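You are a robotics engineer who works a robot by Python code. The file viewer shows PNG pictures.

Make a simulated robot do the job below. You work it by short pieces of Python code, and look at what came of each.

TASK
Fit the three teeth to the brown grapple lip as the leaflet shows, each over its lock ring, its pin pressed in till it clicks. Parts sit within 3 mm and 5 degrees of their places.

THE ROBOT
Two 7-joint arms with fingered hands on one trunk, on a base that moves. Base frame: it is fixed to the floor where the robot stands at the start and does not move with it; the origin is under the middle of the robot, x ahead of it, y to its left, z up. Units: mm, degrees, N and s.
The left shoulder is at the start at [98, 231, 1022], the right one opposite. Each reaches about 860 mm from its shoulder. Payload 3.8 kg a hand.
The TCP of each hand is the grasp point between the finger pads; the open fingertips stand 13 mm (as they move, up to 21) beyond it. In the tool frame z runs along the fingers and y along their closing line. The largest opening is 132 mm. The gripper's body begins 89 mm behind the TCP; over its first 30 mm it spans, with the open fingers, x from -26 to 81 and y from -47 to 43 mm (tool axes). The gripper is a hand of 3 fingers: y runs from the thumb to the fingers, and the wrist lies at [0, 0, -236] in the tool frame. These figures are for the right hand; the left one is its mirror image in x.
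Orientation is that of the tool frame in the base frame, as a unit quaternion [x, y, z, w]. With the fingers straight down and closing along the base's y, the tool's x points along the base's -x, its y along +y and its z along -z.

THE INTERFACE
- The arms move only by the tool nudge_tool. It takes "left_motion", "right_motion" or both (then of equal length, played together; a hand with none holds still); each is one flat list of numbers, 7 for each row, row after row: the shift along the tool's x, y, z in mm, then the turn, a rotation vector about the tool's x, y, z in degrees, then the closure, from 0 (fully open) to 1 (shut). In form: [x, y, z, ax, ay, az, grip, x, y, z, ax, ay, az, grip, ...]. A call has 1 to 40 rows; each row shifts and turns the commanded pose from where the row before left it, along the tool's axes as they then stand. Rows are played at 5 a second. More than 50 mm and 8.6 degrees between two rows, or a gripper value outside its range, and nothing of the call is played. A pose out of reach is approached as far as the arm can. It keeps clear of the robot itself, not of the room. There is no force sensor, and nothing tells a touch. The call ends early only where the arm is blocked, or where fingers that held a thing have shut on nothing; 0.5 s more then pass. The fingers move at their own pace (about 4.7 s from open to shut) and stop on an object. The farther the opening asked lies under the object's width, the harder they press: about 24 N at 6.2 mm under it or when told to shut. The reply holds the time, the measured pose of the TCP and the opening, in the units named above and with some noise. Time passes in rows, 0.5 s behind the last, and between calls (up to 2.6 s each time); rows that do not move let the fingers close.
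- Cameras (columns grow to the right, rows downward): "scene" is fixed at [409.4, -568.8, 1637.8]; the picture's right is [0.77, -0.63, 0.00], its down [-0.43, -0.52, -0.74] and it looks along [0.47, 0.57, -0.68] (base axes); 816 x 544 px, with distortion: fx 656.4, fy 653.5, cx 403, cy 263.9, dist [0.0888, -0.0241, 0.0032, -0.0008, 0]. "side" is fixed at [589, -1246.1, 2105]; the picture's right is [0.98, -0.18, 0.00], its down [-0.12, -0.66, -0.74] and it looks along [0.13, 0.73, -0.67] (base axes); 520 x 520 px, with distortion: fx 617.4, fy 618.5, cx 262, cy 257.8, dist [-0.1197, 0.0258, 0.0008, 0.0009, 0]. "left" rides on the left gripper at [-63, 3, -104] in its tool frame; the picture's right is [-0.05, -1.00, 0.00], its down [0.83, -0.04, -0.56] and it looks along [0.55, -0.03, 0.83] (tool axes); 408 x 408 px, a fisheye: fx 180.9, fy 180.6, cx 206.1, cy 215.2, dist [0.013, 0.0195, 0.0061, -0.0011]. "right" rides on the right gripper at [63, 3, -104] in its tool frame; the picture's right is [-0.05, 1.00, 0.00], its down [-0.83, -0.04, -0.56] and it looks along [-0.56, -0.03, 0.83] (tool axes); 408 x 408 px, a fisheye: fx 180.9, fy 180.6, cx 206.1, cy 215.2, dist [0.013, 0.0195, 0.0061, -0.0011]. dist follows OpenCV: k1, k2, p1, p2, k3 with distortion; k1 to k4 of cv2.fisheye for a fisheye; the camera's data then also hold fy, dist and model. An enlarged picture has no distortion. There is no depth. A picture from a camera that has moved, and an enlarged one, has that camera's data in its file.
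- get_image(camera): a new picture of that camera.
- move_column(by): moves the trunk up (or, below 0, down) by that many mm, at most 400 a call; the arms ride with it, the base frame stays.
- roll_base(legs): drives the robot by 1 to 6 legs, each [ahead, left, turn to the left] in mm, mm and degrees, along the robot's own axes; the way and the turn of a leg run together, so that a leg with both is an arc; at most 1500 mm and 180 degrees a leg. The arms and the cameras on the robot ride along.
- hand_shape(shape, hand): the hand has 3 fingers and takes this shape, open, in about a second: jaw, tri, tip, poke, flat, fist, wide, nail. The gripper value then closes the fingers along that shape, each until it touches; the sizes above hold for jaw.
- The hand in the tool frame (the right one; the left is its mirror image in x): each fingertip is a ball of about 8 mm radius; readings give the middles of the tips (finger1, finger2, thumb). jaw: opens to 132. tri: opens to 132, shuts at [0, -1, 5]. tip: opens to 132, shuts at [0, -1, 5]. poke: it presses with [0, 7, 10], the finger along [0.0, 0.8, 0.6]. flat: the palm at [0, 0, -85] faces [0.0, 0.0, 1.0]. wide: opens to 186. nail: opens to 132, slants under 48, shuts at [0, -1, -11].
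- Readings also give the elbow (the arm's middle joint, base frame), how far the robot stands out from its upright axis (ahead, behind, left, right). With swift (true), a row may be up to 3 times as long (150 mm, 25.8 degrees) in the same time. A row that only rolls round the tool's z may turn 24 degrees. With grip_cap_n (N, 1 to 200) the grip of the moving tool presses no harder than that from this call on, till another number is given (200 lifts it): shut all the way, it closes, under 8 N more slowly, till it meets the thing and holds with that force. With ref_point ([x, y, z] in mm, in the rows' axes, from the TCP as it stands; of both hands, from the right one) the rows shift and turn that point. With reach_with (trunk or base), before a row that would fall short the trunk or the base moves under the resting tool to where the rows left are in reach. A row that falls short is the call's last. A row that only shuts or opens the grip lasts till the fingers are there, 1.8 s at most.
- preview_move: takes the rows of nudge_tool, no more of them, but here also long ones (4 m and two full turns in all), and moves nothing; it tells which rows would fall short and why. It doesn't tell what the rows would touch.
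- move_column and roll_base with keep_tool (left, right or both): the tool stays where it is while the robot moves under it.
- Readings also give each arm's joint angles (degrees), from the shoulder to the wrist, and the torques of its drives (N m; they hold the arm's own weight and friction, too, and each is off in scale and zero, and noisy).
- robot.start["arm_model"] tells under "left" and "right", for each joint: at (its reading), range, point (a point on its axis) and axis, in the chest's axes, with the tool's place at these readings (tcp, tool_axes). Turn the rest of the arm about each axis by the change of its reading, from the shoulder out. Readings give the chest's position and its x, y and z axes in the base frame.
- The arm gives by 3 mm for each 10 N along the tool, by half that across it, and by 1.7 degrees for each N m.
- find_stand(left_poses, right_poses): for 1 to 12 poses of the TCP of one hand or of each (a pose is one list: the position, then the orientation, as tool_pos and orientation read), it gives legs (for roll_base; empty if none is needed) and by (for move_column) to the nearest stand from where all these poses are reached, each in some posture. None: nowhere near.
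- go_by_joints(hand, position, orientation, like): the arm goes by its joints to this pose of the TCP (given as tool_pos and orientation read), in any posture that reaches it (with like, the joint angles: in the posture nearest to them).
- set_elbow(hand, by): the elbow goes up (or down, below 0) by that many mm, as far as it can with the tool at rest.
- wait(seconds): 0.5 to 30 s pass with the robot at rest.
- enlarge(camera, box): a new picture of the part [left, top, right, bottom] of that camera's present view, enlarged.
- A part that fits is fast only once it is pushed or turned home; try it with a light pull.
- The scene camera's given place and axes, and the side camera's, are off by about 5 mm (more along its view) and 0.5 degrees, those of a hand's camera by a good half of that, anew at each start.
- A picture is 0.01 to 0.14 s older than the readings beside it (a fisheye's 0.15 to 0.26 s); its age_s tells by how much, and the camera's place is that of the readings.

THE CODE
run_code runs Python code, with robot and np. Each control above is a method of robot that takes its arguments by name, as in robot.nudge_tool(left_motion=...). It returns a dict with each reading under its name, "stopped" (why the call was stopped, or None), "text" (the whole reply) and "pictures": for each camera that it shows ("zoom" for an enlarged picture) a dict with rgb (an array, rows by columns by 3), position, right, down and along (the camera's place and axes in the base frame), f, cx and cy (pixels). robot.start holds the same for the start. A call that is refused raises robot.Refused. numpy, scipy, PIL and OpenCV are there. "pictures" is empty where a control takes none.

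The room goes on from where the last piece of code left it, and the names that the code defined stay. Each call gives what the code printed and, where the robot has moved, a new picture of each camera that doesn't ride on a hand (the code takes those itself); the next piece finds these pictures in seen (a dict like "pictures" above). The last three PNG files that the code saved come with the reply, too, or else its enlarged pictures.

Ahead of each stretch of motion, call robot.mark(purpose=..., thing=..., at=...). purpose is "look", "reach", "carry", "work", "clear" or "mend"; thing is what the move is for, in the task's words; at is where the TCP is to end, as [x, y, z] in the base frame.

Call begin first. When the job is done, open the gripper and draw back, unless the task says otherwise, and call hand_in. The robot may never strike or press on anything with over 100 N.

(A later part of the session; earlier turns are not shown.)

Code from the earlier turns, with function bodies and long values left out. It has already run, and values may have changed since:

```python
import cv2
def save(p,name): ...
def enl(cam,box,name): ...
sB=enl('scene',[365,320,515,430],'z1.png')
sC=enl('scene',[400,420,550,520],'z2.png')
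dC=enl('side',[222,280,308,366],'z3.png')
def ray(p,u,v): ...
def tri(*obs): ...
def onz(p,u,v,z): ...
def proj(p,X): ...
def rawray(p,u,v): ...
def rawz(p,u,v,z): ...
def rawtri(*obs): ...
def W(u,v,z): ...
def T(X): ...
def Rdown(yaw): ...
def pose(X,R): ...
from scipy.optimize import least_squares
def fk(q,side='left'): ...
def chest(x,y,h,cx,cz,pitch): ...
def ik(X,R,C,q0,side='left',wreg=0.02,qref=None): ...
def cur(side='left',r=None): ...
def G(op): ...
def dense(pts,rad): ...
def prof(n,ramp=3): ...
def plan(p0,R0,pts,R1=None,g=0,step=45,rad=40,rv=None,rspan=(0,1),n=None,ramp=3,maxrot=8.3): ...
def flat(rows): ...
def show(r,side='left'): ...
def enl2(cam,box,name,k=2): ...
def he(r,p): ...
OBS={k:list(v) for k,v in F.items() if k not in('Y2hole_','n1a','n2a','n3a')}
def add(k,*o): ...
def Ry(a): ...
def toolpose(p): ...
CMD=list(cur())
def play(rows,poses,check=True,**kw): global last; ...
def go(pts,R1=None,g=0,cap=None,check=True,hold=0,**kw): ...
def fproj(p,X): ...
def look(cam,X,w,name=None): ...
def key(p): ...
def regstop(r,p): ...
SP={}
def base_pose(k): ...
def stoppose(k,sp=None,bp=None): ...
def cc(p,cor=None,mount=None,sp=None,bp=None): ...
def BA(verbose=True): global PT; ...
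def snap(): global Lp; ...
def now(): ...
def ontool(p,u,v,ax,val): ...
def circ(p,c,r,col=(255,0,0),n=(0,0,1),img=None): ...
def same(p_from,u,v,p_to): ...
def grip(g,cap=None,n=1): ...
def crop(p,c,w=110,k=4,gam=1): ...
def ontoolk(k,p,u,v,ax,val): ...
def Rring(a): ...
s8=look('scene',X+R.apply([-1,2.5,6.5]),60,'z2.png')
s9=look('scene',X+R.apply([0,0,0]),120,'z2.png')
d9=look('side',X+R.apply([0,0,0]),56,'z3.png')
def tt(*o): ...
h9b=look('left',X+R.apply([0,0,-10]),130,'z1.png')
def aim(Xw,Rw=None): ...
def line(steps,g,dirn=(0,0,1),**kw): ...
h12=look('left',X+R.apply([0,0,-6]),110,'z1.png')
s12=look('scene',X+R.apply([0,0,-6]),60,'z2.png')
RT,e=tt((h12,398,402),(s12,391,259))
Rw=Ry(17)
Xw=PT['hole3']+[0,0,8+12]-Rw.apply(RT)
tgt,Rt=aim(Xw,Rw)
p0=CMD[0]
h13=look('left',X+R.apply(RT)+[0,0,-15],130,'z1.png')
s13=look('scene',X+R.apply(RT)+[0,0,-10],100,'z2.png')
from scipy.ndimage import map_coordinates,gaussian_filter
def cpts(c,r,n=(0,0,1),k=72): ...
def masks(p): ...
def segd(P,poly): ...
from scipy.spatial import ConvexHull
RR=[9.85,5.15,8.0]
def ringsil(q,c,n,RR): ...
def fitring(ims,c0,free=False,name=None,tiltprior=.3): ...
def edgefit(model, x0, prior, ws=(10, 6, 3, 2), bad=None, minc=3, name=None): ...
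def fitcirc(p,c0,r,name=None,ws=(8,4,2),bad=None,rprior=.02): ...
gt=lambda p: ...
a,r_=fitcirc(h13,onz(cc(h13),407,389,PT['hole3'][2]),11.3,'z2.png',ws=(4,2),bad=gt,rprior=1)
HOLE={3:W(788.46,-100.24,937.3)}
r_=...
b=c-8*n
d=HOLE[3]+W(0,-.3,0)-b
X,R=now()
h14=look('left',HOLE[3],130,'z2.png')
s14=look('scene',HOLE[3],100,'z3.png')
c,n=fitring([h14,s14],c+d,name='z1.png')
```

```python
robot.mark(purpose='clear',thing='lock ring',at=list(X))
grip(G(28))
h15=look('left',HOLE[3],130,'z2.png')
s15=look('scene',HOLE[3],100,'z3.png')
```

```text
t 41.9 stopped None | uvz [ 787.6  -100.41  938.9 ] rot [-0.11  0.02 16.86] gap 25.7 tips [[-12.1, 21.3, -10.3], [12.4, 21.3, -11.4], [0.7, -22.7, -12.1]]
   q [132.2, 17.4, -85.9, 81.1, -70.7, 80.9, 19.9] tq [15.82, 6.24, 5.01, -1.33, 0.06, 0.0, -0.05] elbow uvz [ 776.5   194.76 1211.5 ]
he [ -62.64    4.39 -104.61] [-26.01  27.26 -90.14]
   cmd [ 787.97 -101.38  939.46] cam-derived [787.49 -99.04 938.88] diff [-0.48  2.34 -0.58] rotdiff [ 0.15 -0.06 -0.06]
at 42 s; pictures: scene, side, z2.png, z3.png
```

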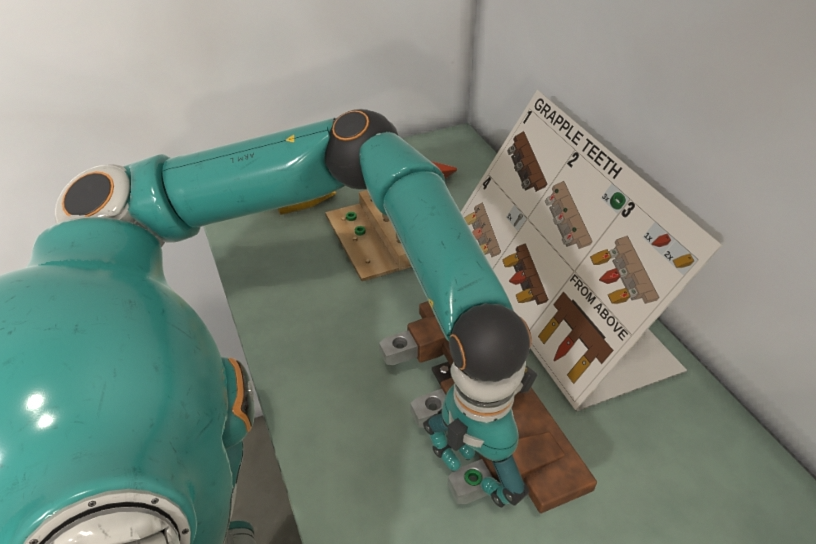

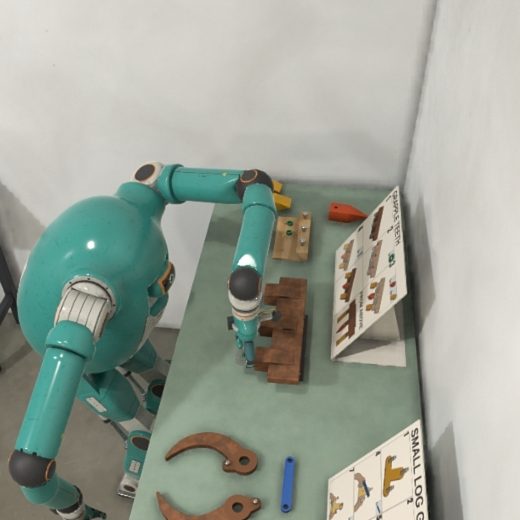

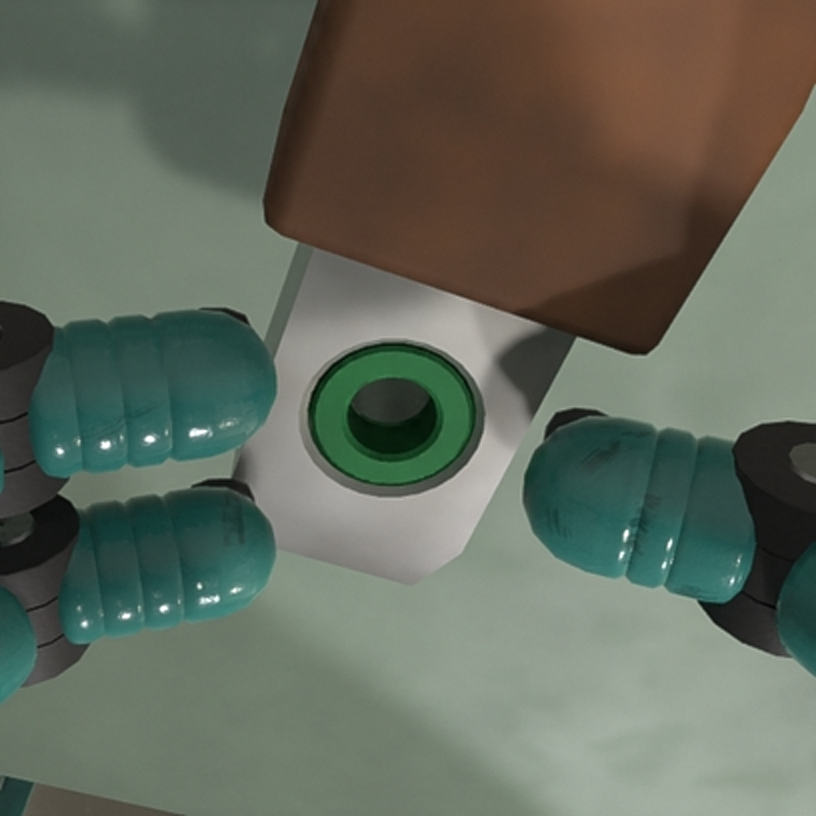

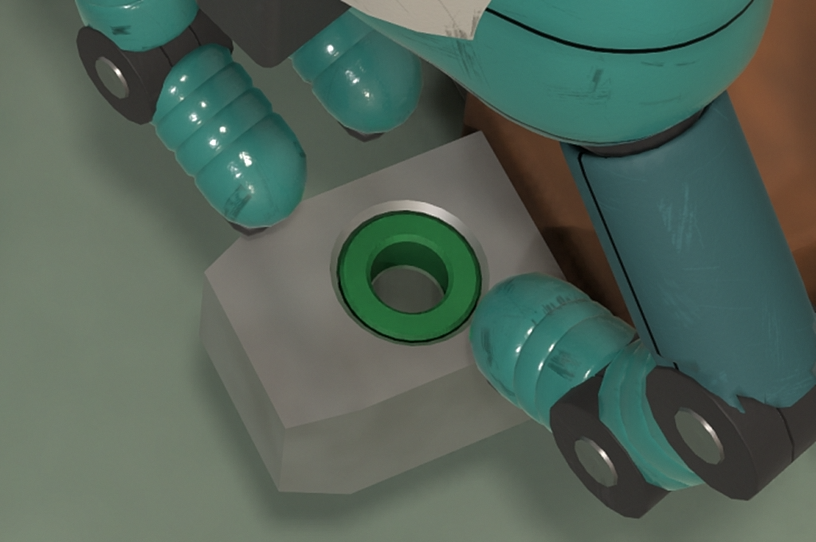

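```python
def fetch_ring(P,yaw,op=28):
    Rw=Ry(yaw);Xw=P-Rw.apply([-.3,0.5,0]);Xw[2]=860.6
    robot.mark(purpose='reach',thing='lock ring',at=list(Xw));p0=CMD[0]
    go([[p0[0],p0[1],995],[Xw[0],Xw[1],985],Xw],Rw,g=G(op),step=42,rad=[40,70],rspan=(.1,.8),ramp=5)
fetch_ring(PT['ring2'],12)
h16=look('left',PT['ring2'],110,'z1.png')
s16=look('scene',PT['ring2'],60,'z2.png')
```

```text
t 46.8 stopped None | uvz [852.22 456.38 861.1 ] rot [-0.02 -0.11 12.16] gap 25.8 tips [[-12.2, 21.7, -11.3], [12.4, 21.3, -11.4], [0.7, -22.7, -12.1]]
   q [101.4, 100.8, -89.6, 112.3, -81.6, 71.8, -41.6] tq [8.37, 4.31, 5.09, -0.64, 0.04, -0.11, -0.09] elbow uvz [ 603.72  600.49 1181.7 ]
he [ -62.68    4.04 -103.57] [-25.75  27.36 -90.06]
   cmd [851.45 457.1  860.6 ] cam-derived [852.59 457.03 860.01] diff [ 1.14 -0.07 -0.59] rotdiff [-0.17 -0.14  0.22]
at 47 s; pictures: scene, side, z1.png, z2.png
```

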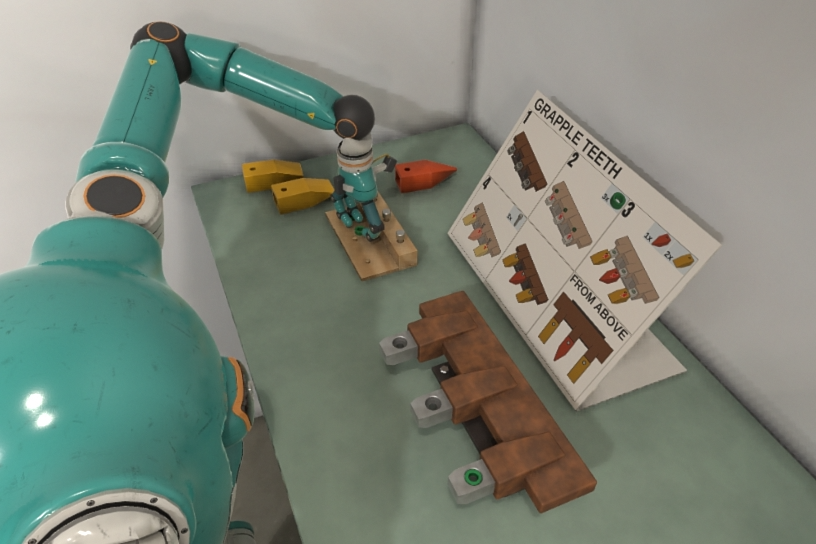

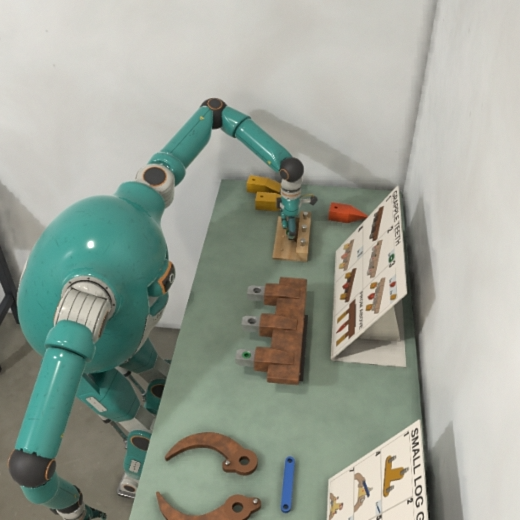

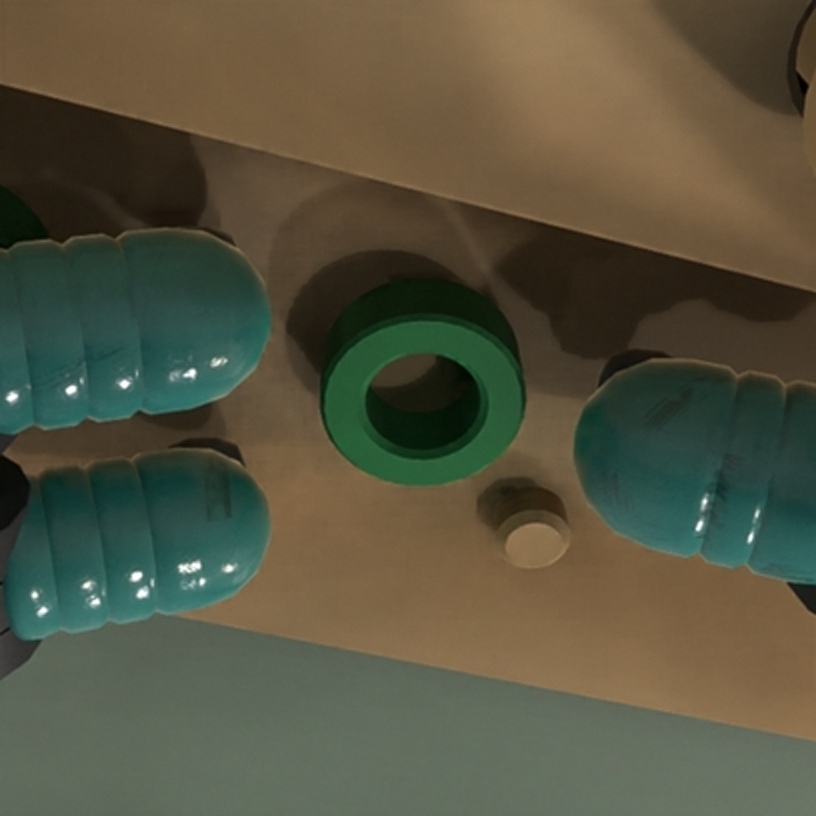

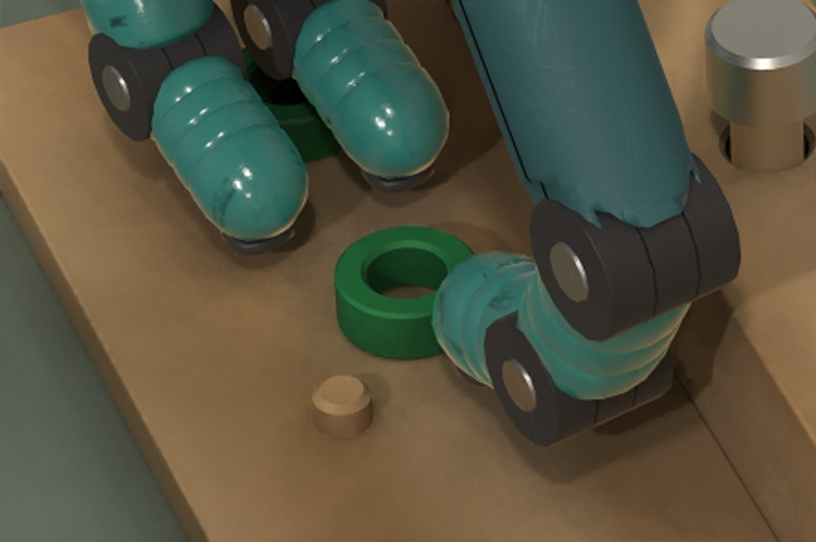

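```python
grip(1,cap=5)
robot.mark(purpose='carry',thing='lock ring',at=list(HOLE[2]+[0,0,1.5]))
line([3,6,8,5],1)
X,R=now()
h17=look('left',X+R.apply([0,0,-6]),110,'z2.png')
s17=look('scene',X+R.apply([0,0,-6]),60,'z3.png')
c,n=fitring([h17,s17],X+R.apply([-1,0,-6]),name='z1.png');print(R.inv().apply(c-8*n-X))
```

```text
t 48.2 stopped None | uvz [852.19 456.48 861.3 ] rot [-0.02 -0.11 12.16] gap 10.3 tips [[-12.3, 11.2, -10.8], [11.9, 13.3, -9.5], [0.3, -15.7, -11.8]]
   q [101.4, 100.8, -89.6, 112.3, -81.6, 71.8, -41.7] tq [8.76, 3.97, 4.85, -0.5, 0.05, -0.02, -0.06] elbow uvz [ 603.72  600.49 1181.7 ]
he [ -62.67    4.14 -103.57] [-25.76  27.36 -90.07]
   cmd [851.45 457.1  860.6 ] cam-derived [852.5  457.19 860.27] diff [ 1.06  0.08 -0.33] rotdiff [-0.16 -0.14  0.23]
t 49.5 stopped None | uvz [852.02 457.06 882.7 ] rot [-0.02 -0.11 12.16] gap 10.3 tips [[-12.3, 11.2, -10.8], [12.3, 12.2, -11.4], [0.3, -15.7, -11.8]]
   q [103.1, 101.7, -87.7, 112.3, -79.9, 75.1, -42.1] tq [8.57, 3.89, 5.18, -0.9, 0.02, -0.03, -0.05] elbow uvz [ 600.29  604.69 1189.6 ]
he [ -60.97    4.21 -105.28] [-25.65  27.34 -90.09]
   cmd [851.45 457.1  882.6 ] cam-derived [850.88 457.37 883.26] diff [-0.57  0.27  0.66] rotdiff [-0.21 -0.21  0.25]
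ring top uvz [851.73 457.23 889.42] tilt uv deg [ 0.63 -2.35] med res 0.17 []
[-0.36  0.25  1.61]
at 49 s; pictures: scene, side, z2.png, z3.png, z1.png
```

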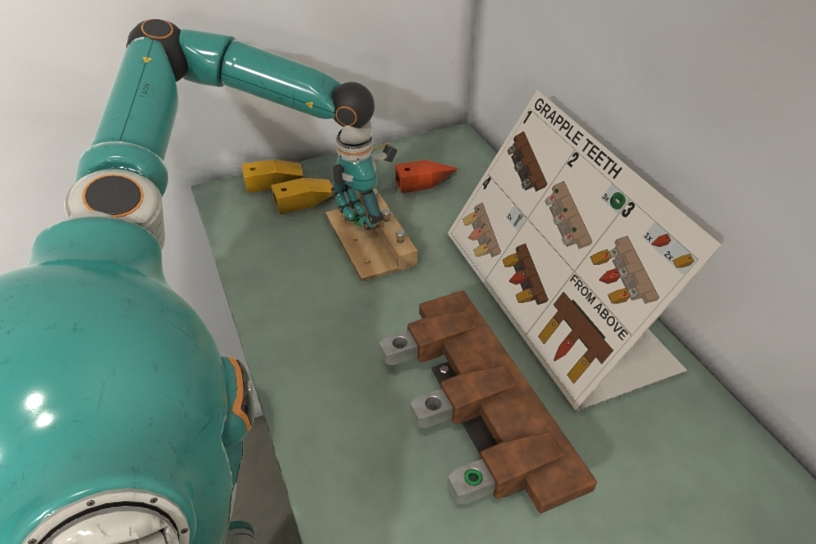

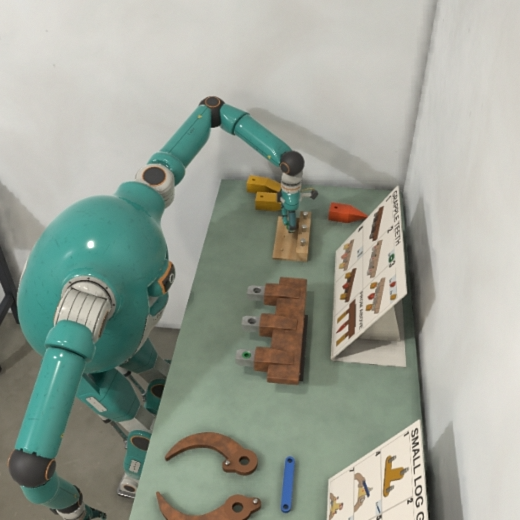

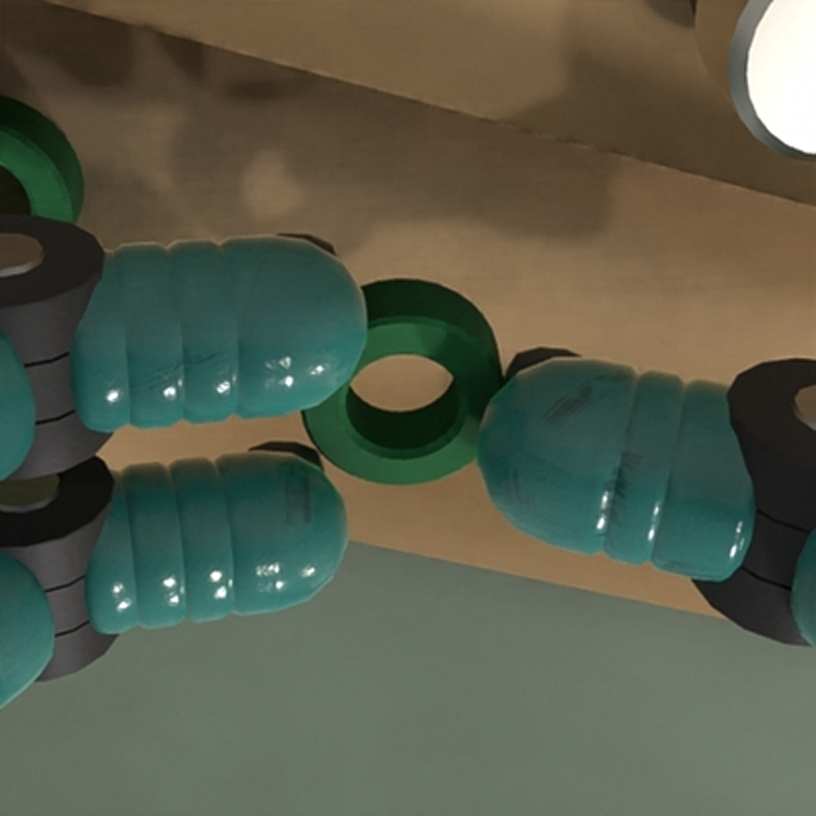

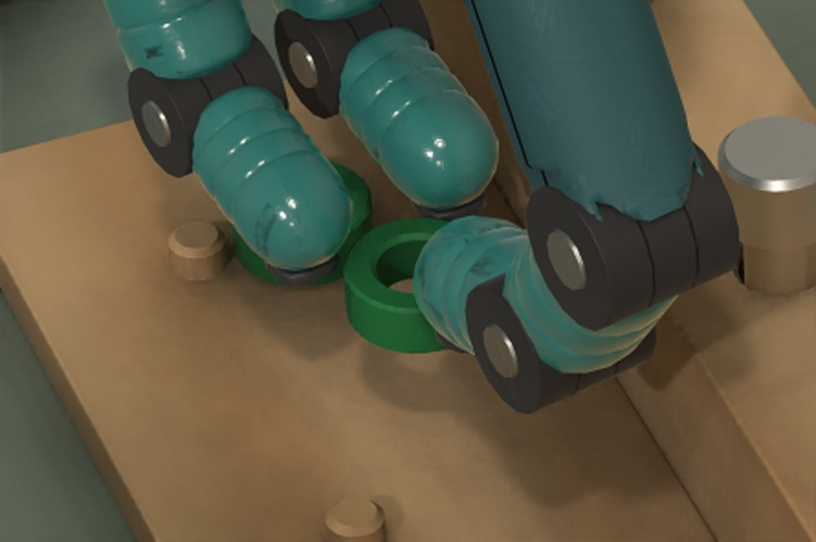

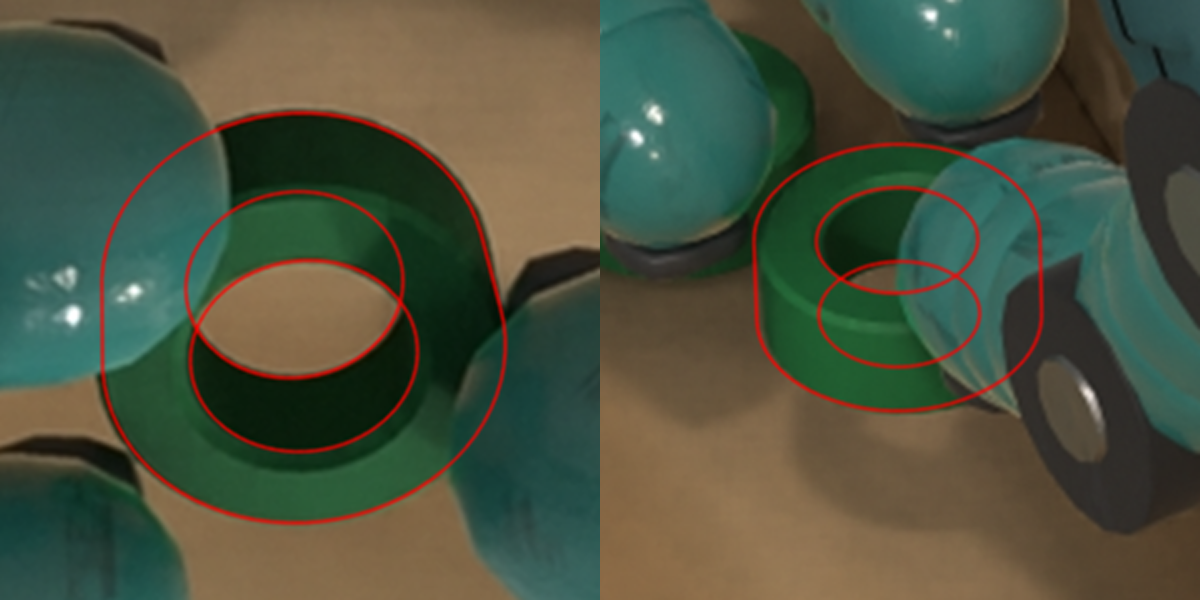

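```python
def carry_ring(i,RB):
    Rw=Ry(17);Xw=HOLE[i]-Rw.apply(RB)+W(0,-.4,0);Xw[2]=948
    robot.mark(purpose='carry',thing='lock ring',at=[Xw[0],Xw[1],939]);p0=CMD[0]
    go([[p0[0],p0[1],985],[Xw[0],Xw[1],990],Xw],Rw,g=1,step=42,rad=[80,40],ramp=4)
def meas_ring(i,RB):
    global hh,ss
    X,R=now()
    hh=look('left',HOLE[i]+[0,0,4],120,'z2.png');ss=look('scene',HOLE[i]+[0,0,8],90,'z3.png')
    a,r_=fitcirc(hh,HOLE[i],11.35,'z2.png',ws=(10,6,3,2),bad=gt);print('hole seen off',T(a-HOLE[i]))
    SP[key(Lp)]=SP.get(key(Lp),np.zeros(6))+np.r_[(HOLE[i]-a),0,0,0];X,R=now()
    c,n=fitring([hh,ss],X+R.apply(RB)+[0,0,8],name='z1.png');b=c-8*n
    print('bottom-hole',T(b-HOLE[i]),'in tool',R.inv().apply(b-X));return b
RB=R.inv().apply(c-8*n-X)
carry_ring(2,RB);b=meas_ring(2,RB)
```

```text
t 53.4 stopped None | uvz [787.77   9.51 949.  ] rot [ 0.11 -0.02 16.63] gap 10.3 tips [[-12.3, 11.2, -10.8], [12.4, 12.4, -11.6], [0.3, -15.7, -11.8]]
   q [129.1, 36.6, -84.9, 103.4, -72.5, 80.8, 22.8] tq [14.81, 4.93, 5.16, -0.84, -0.02, -0.08, 0.0] elbow uvz [ 792.02  304.61 1223.2 ]
he [ -60.71    1.87 -104.  ] [-25.95  27.14 -90.07]
   cmd [788.58   9.22 948.  ] cam-derived [786.77   8.06 948.36] diff [-1.81 -1.16  0.36] rotdiff [ 0.21 -0.04 -0.38]
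edgefit n 60 med 0.47
hole seen off [-0.91 -1.35  0.  ]
ring top uvz [788.17   8.89 954.11] tilt uv deg [-0.21 -3.02] med res 0.21 []
bottom-hole [-0.65 -0.66  8.83] in tool [ 0.08 -0.69  2.49]
at 53 s; pictures: scene, side, z3.png, z2.png, z1.png
```

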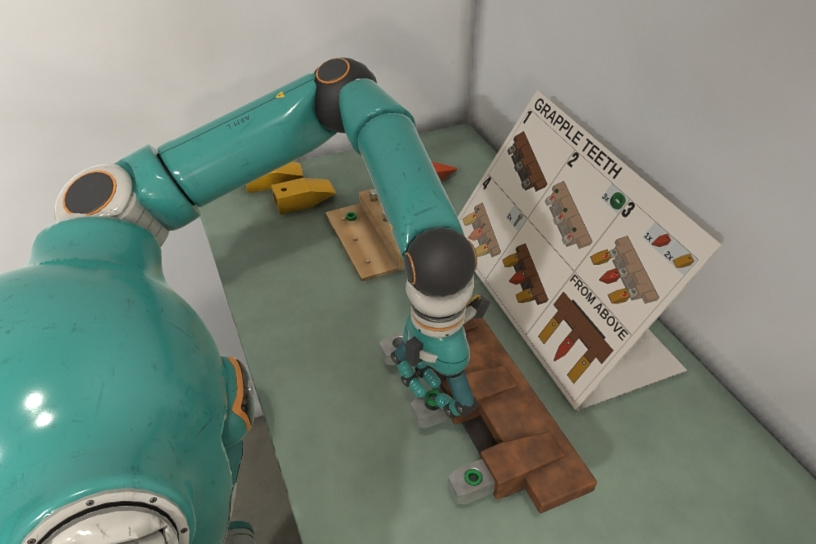

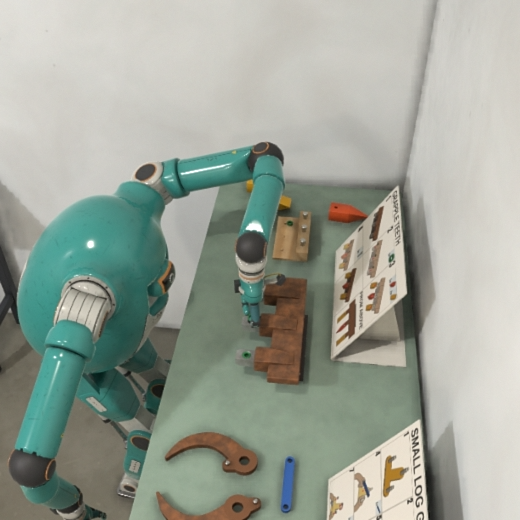

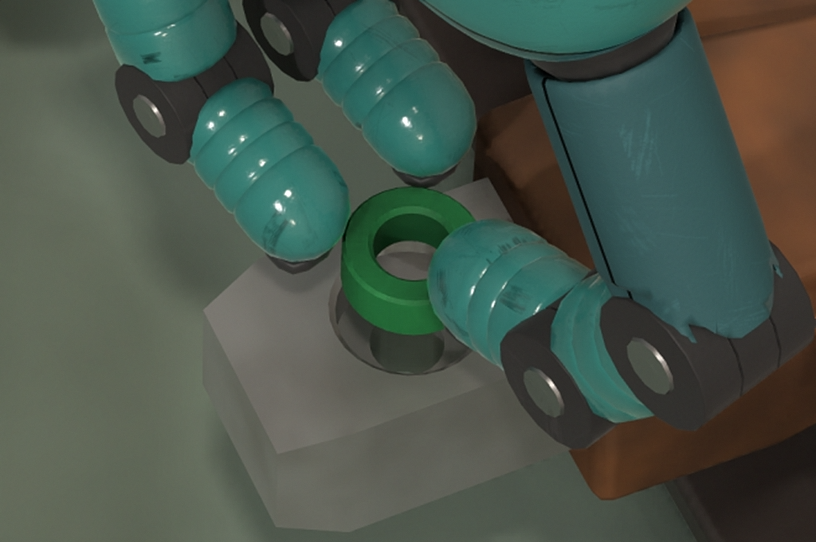

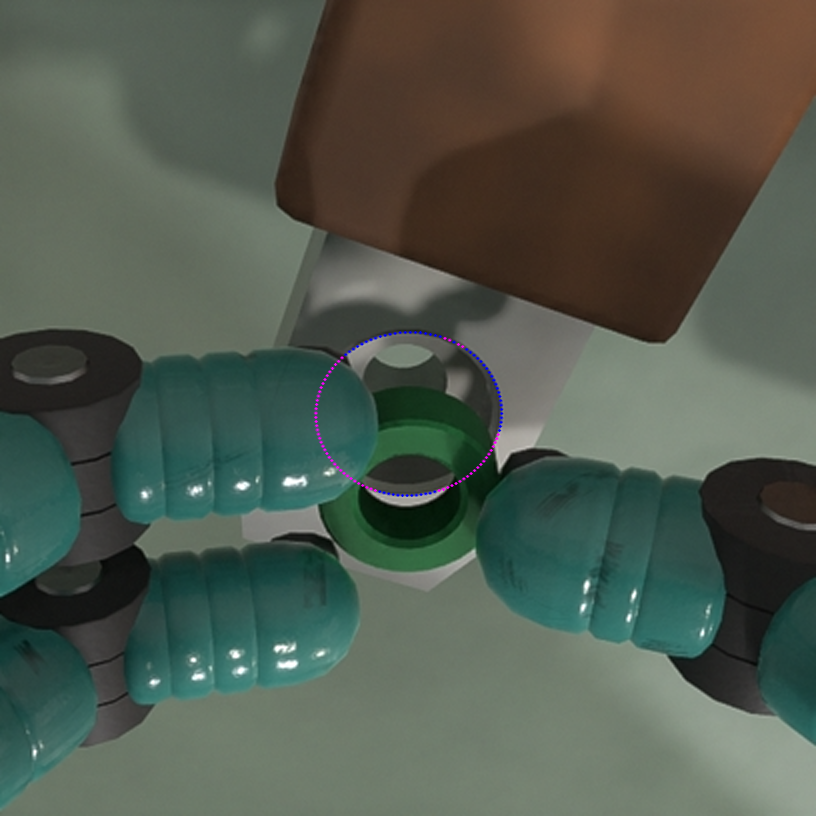

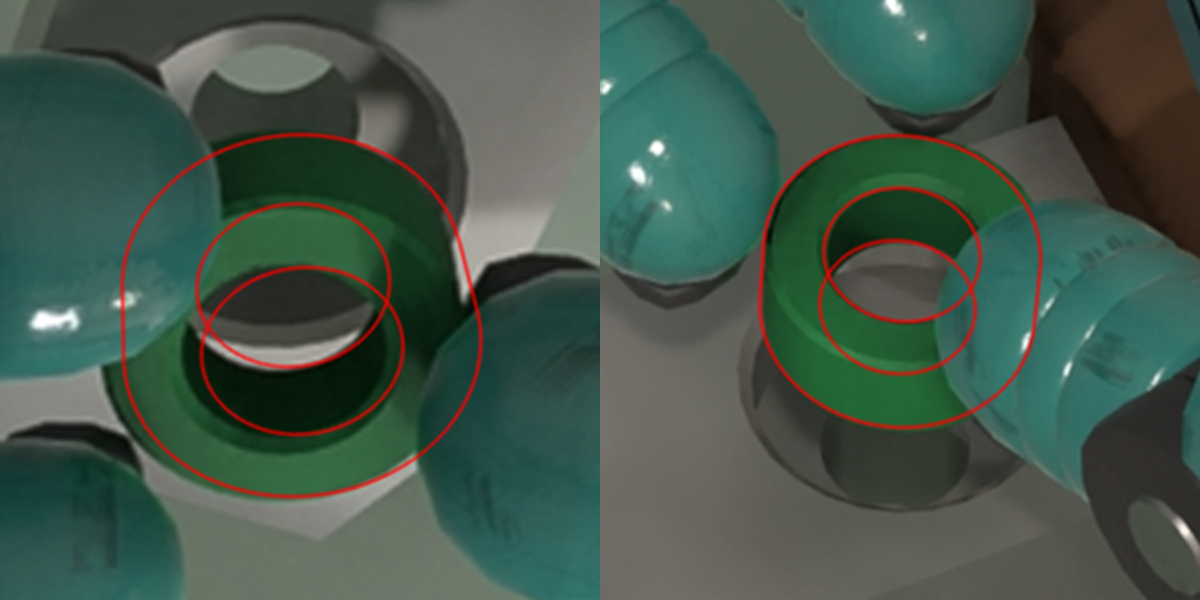

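```python
import io,contextlib
def quiet(f,*a,**k):
    with contextlib.redirect_stdout(io.StringIO()): return f(*a,**k)
def refine_ring(i,RB,zt=None):
    k=key(Lp);X,R=now();c0=X+R.apply(RB)+[0,0,8]
    ch,nh=quiet(fitring,[hh],c0);cs,ns=quiet(fitring,[ss],c0)
    oh=cc(hh)['position'];os_=cc(ss)['position'];mh=ch-4*nh;ms=cs-4*ns
    dh=(mh-oh)/np.linalg.norm(mh-oh);ds=(ms-os_)/np.linalg.norm(ms-os_);dl=(oh-HOLE[i])/(oh-HOLE[i])[2]
    def f(x):
        m=x[:3];o=oh+dl*x[3];Xn=X+dl*x[3]
        return np.r_[np.cross(m-o,dh)/.1,np.cross(m-os_,ds)/.1,x[3]/1.,(R.inv().apply(m-Xn)[2]-((zt or RB[2])-4))/.6]
    s=least_squares(f,np.r_[ms,0]);n=(nh+ns)/2;b=s.x[:3]-4*n;SP[k][:3]+=dl*s.x[3];X,R=now()
    print('tilts',np.degrees(T(nh)[:2]),np.degrees(T(ns)[:2]),'dz',s.x[3].round(2),'res',s.fun);print('bottom-hole',T(b-HOLE[i]),'tool',R.inv().apply(b-X),'tcp',T(X));return b
b=refine_ring(2,RB,2.2)
```

```text
tilts [ 0.02 -0.66] [-0.53 -2.2 ] dz -0.86 res [ 3.96  2.84 -2.67 -4.37 -1.58 -3.01 -0.86 -0.51]
bottom-hole [-0.62 -0.39  8.56] tool [-0.5 -0.4  1.9] tcp [787.65   9.8  947.76]
at 53 s; pictures: none, as the robot has not moved
```

```python
a,r_=fitcirc(ss,HOLE[2],11.35,None,ws=(4,2),bad=gt);print('scene hole',T(a-HOLE[2]))
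hz=look('left',HOLE[2]+[0,0,4],68,None);im=(255*(hz['rgb']/255.)**.7).astype(np.uint8)
circ(hz,HOLE[2],11.35,img=im);circ(hz,HOLE[2]-[0,0,1.2],10.15,(255,255,0),img=im);circ(hz,HOLE[2]-[0,0,9],5.6,(0,0,255),img=im)
for s_ in (-1,1):
    q=proj(cc(hz),np.array([HOLE[2]+W(19.4,s_*15.8,0),HOLE[2]+W(-15,s_*15.8,0)]));cv2.line(im,tuple(q[0].astype(int).tolist()),tuple(q[1].astype(int).tolist()),(255,0,0),1)
save(im,'z1.png')
fitring([hh],b+[0,0,8],name='z2.png');fitring([ss],b+[0,0,8],name='z3.png')
```

```text
edgefit n 56 med 0.24
scene hole [ 0.02 -0.05  0.  ]
ring top uvz [788.17   9.95 954.56] tilt uv deg [ 0.02 -0.66] med res 0.11 []
ring top uvz [783.14  -1.49 969.99] tilt uv deg [-0.53 -2.2 ] med res 0.06 []
at 53 s; pictures: z1.png, z2.png, z3.png
```

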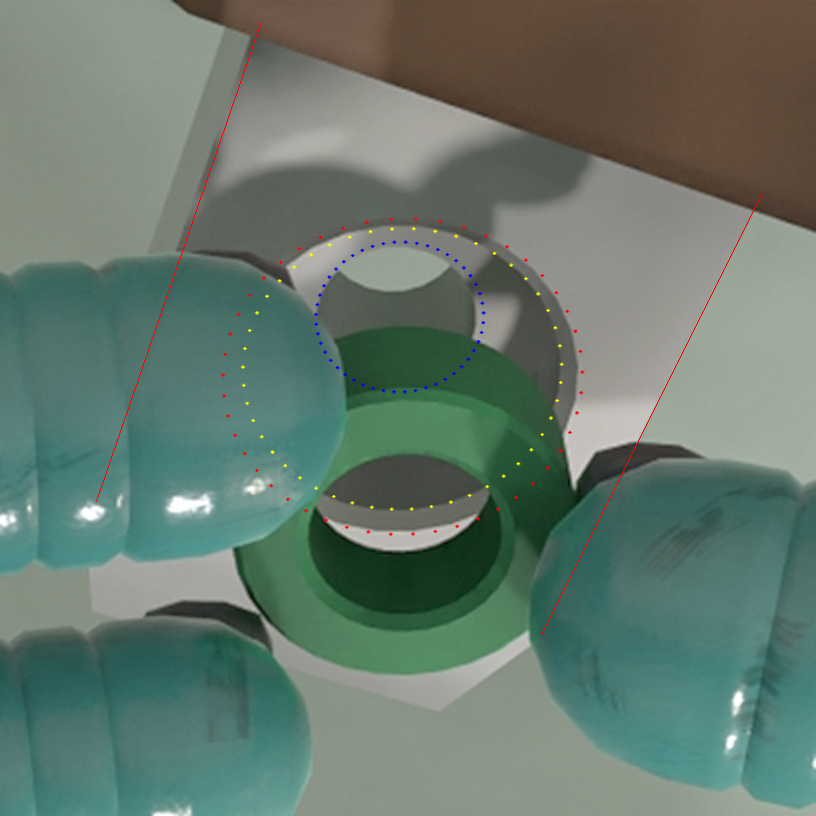

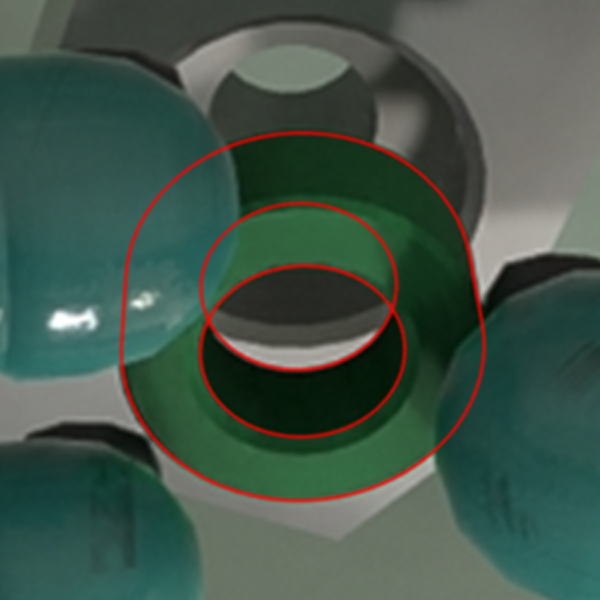

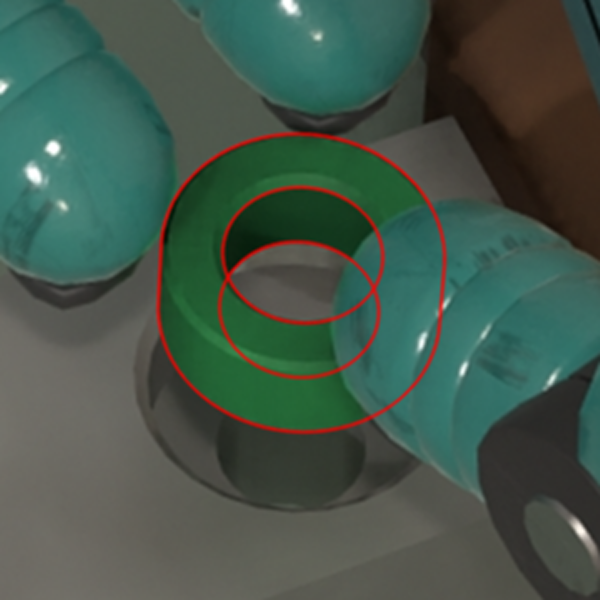

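```python
d=W(.4,.1,-9.4)
robot.mark(purpose='carry',thing='lock ring',at=list(CMD[0]+d))
go([CMD[0]+d],g=1,step=5,ramp=2)
h18=look('left',HOLE[2],100,'z1.png');s18=look('scene',HOLE[2],90,'z2.png')
```

```text
t 54.1 stopped None | uvz [788.59  10.27 938.3 ] rot [ 0.21 -0.15 16.63] gap 10.3 tips [[-12.3, 11.2, -10.8], [12.4, 12.4, -11.6], [0.3, -15.7, -11.8]]
   q [128.2, 36.5, -85.6, 104.0, -73.6, 80.0, 23.1] tq [14.96, 3.94, 5.12, -1.28, -0.04, -0.11, -0.03] elbow uvz [ 791.27  305.02 1220.7 ]
he [ -61.32    3.07 -104.47] [-25.91  27.19 -90.11]
   cmd [788.98   9.32 938.6 ] cam-derived [787.89  10.04 938.15] diff [-1.09  0.73 -0.45] rotdiff [ 0.29 -0.15 -0.34]
at 54 s; pictures: scene, side, z1.png, z2.png
```

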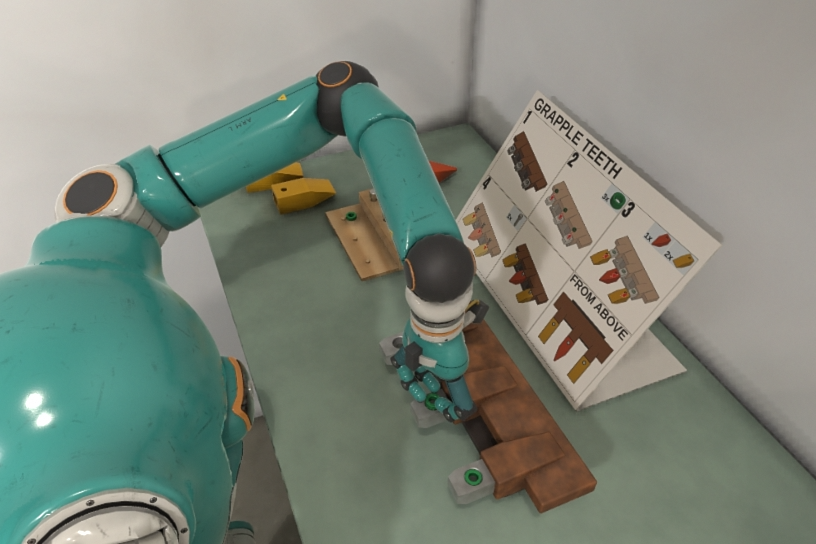

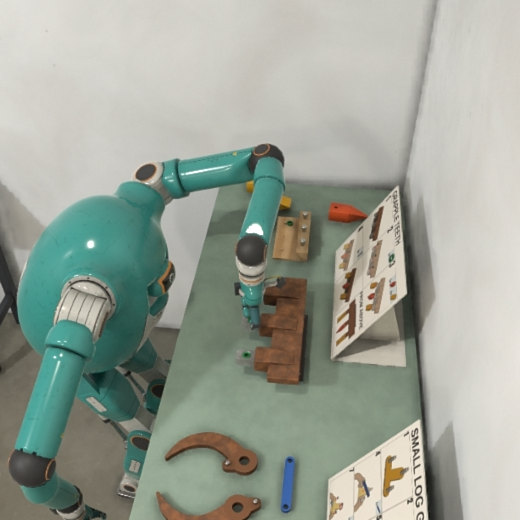

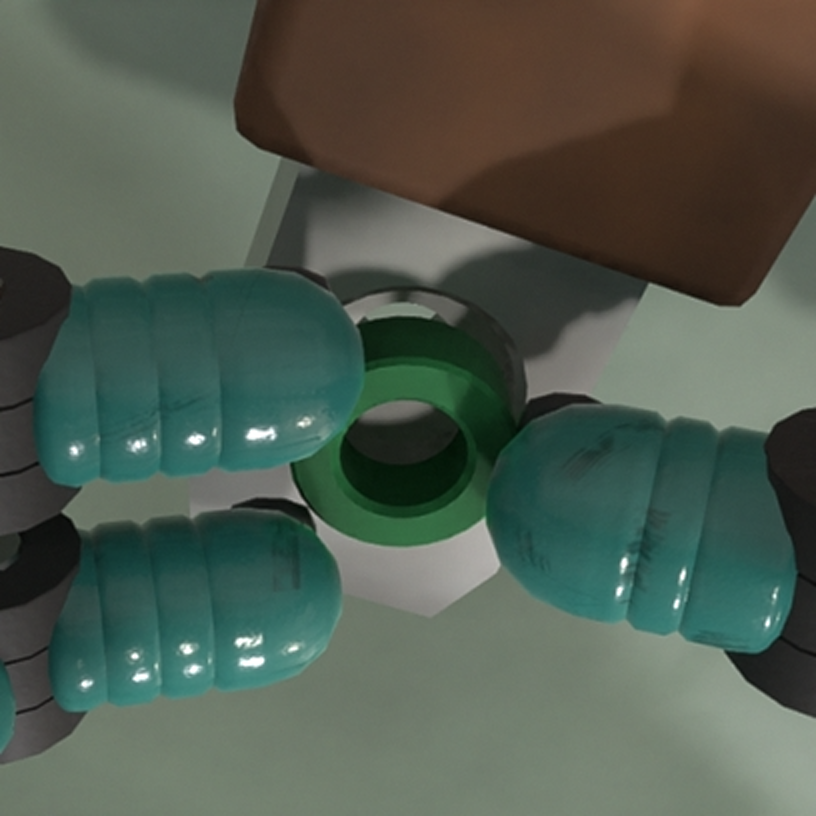

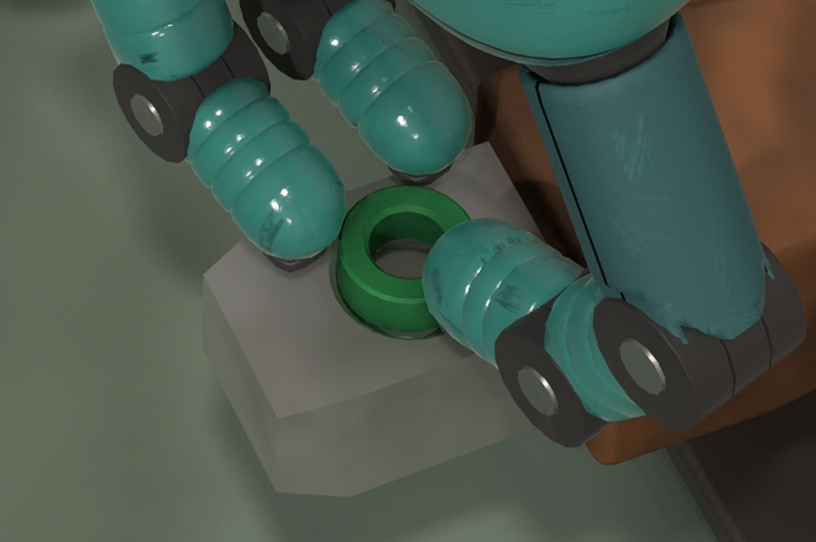

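```python
def rel_ring(i,hp,sp_,h0,rh=11.1):
    a,r_=fitcirc(hp,HOLE[i],rh,'z1.png',ws=(14,8,4,2),bad=gt)
    c0=HOLE[i]+[0,0,8+h0]
    ch,nh=quiet(fitring,[hp],c0+a-HOLE[i]);cs,ns=quiet(fitring,[sp_],c0)
    sh=HOLE[i]-a;oh=cc(hp)['position']+sh;mh=ch-4*nh+sh;os_=cc(sp_)['position'];ms=cs-4*ns
    print('tilts',np.degrees(T(nh)[:2]),np.degrees(T(ns)[:2]),'shift',T(sh))
    for h in h0+np.array([-2,-1,0,1,2]):
        z=HOLE[i][2]+h+4
        print('bottom h',h,'hand',T(oh+(mh-oh)*(z-oh[2])/(mh-oh)[2]-HOLE[i])[:2],'scene',T(os_+(ms-os_)*(z-os_[2])/(ms-os_)[2]-HOLE[i])[:2])
rel_ring(3,h14,s14,0);rel_ring(3,h15,s15,-9);rel_ring(2,hh,ss,8);rel_ring(2,h18,s18,0)
```

```text
edgefit n 27 med 0.33
tilts [-1.4  -7.51] [-0.33 -6.53] shift [ 0.5  -0.33  0.  ]
bottom h -2 hand [-0.88  0.02] scene [0.97 0.62]
bottom h -1 hand [-0.3   0.27] scene [0.64 0.15]
bottom h 0 hand [0.28 0.51] scene [ 0.31 -0.33]
bottom h 1 hand [0.86 0.76] scene [-0.02 -0.81]
bottom h 2 hand [1.44 1.01] scene [-0.35 -1.29]
edgefit n 81 med 0.23
tilts [-17.28  -8.55] [0.11 0.51] shift [ 0.94 -0.91  0.  ]
bottom h -11 hand [-3.14 -1.55] scene [0.91 1.25]
bottom h -10 hand [-2.59 -1.31] scene [0.58 0.78]
bottom h -9 hand [-2.03 -1.07] scene [0.26 0.31]
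bottom h -8 hand [-1.47 -0.84] scene [-0.07 -0.17]
bottom h -7 hand [-0.91 -0.6 ] scene [-0.4  -0.64]
edgefit n 60 med 0.44
tilts [ 0.02 -0.65] [-0.53 -2.2 ] shift [-0.01 -0.01  0.  ]
bottom h 6 hand [-2.58 -0.76] scene [0.56 0.69]
bottom h 7 hand [-1.99 -0.52] scene [0.22 0.05]
bottom h 8 hand [-1.41 -0.28] scene [-0.11 -0.59]
bottom h 9 hand [-0.83 -0.04] scene [-0.44 -1.23]
bottom h 10 hand [-0.24  0.2 ] scene [-0.78 -1.88]
edgefit n 29 med 0.37
tilts [-0.68 -0.42] [-0.46 -0.66] shift [-0.8  -0.47  0.  ]
bottom h -2 hand [-1.91 -0.46] scene [0.06 0.84]
bottom h -1 hand [-1.33 -0.22] scene [-0.27  0.2 ]
bottom h 0 hand [-0.75  0.01] scene [-0.6  -0.43]
bottom h 1 hand [-0.17  0.25] scene [-0.93 -1.06]
bottom h 2 hand [0.41 0.49] scene [-1.26 -1.7 ]
at 54 s; pictures: z1.png
```

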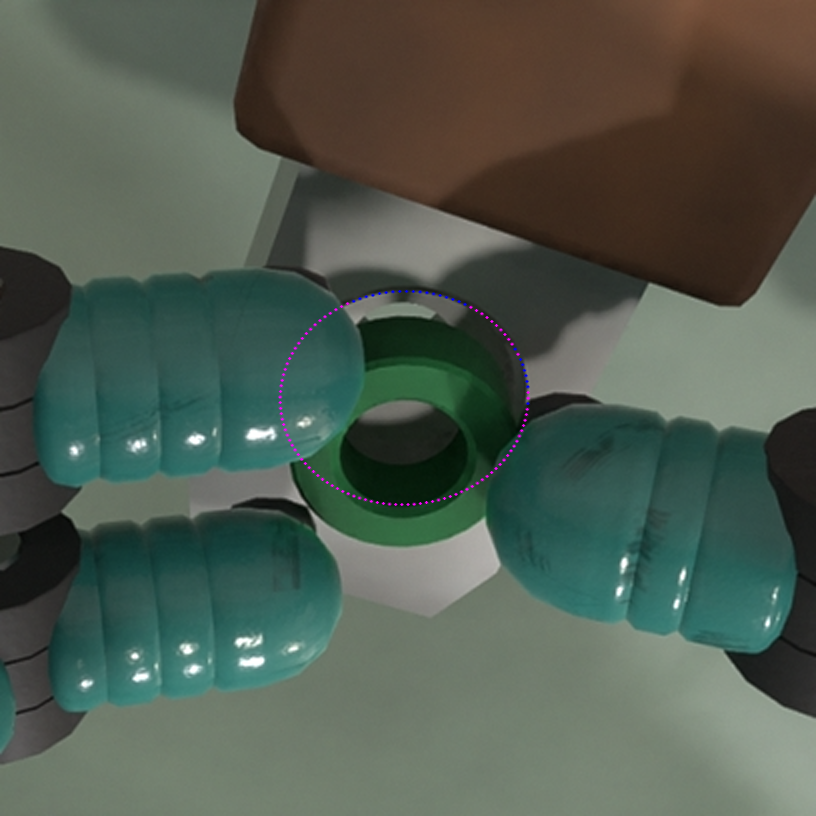

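```python
d=W(.7,.1,-.9)
rows,ps=plan(CMD[0],CMD[1],[CMD[0]+d],g=1,n=1)
robot.mark(purpose='clear',thing='lock ring',at=list(CMD[0]+d))
play(np.vstack([rows,[0,0,0,0,0,0,1],[0,0,0,0,0,0,1],[0,0,0,0,0,0,G(28)]]),ps,False)
h19=look('left',HOLE[2],130,'z1.png');s19=look('scene',HOLE[2],90,'z2.png')
```

```text
t 55.9 stopped None | uvz [789.57  10.45 938.4 ] rot [ 0.1  -0.13 16.63] gap 26.5 tips [[-12.1, 20.9, -10.9], [11.7, 22.4, -10.7], [-0.1, -23.2, -12.0]]
   q [128.1, 36.4, -85.6, 103.8, -73.7, 79.9, 23.0] tq [15.1, 4.35, 5.34, -0.92, 0.07, 0.01, -0.04] elbow uvz [ 796.07  303.62 1220.3 ]
he [ -61.82    3.06 -104.57] [-26.09  27.25 -90.2 ]
   cmd [789.68   9.42 937.7 ] cam-derived [789.1   10.36 938.51] diff [-0.58  0.95  0.81] rotdiff [ 0.26 -0.   -0.25]
at 56 s; pictures: scene, side, z1.png, z2.png
```

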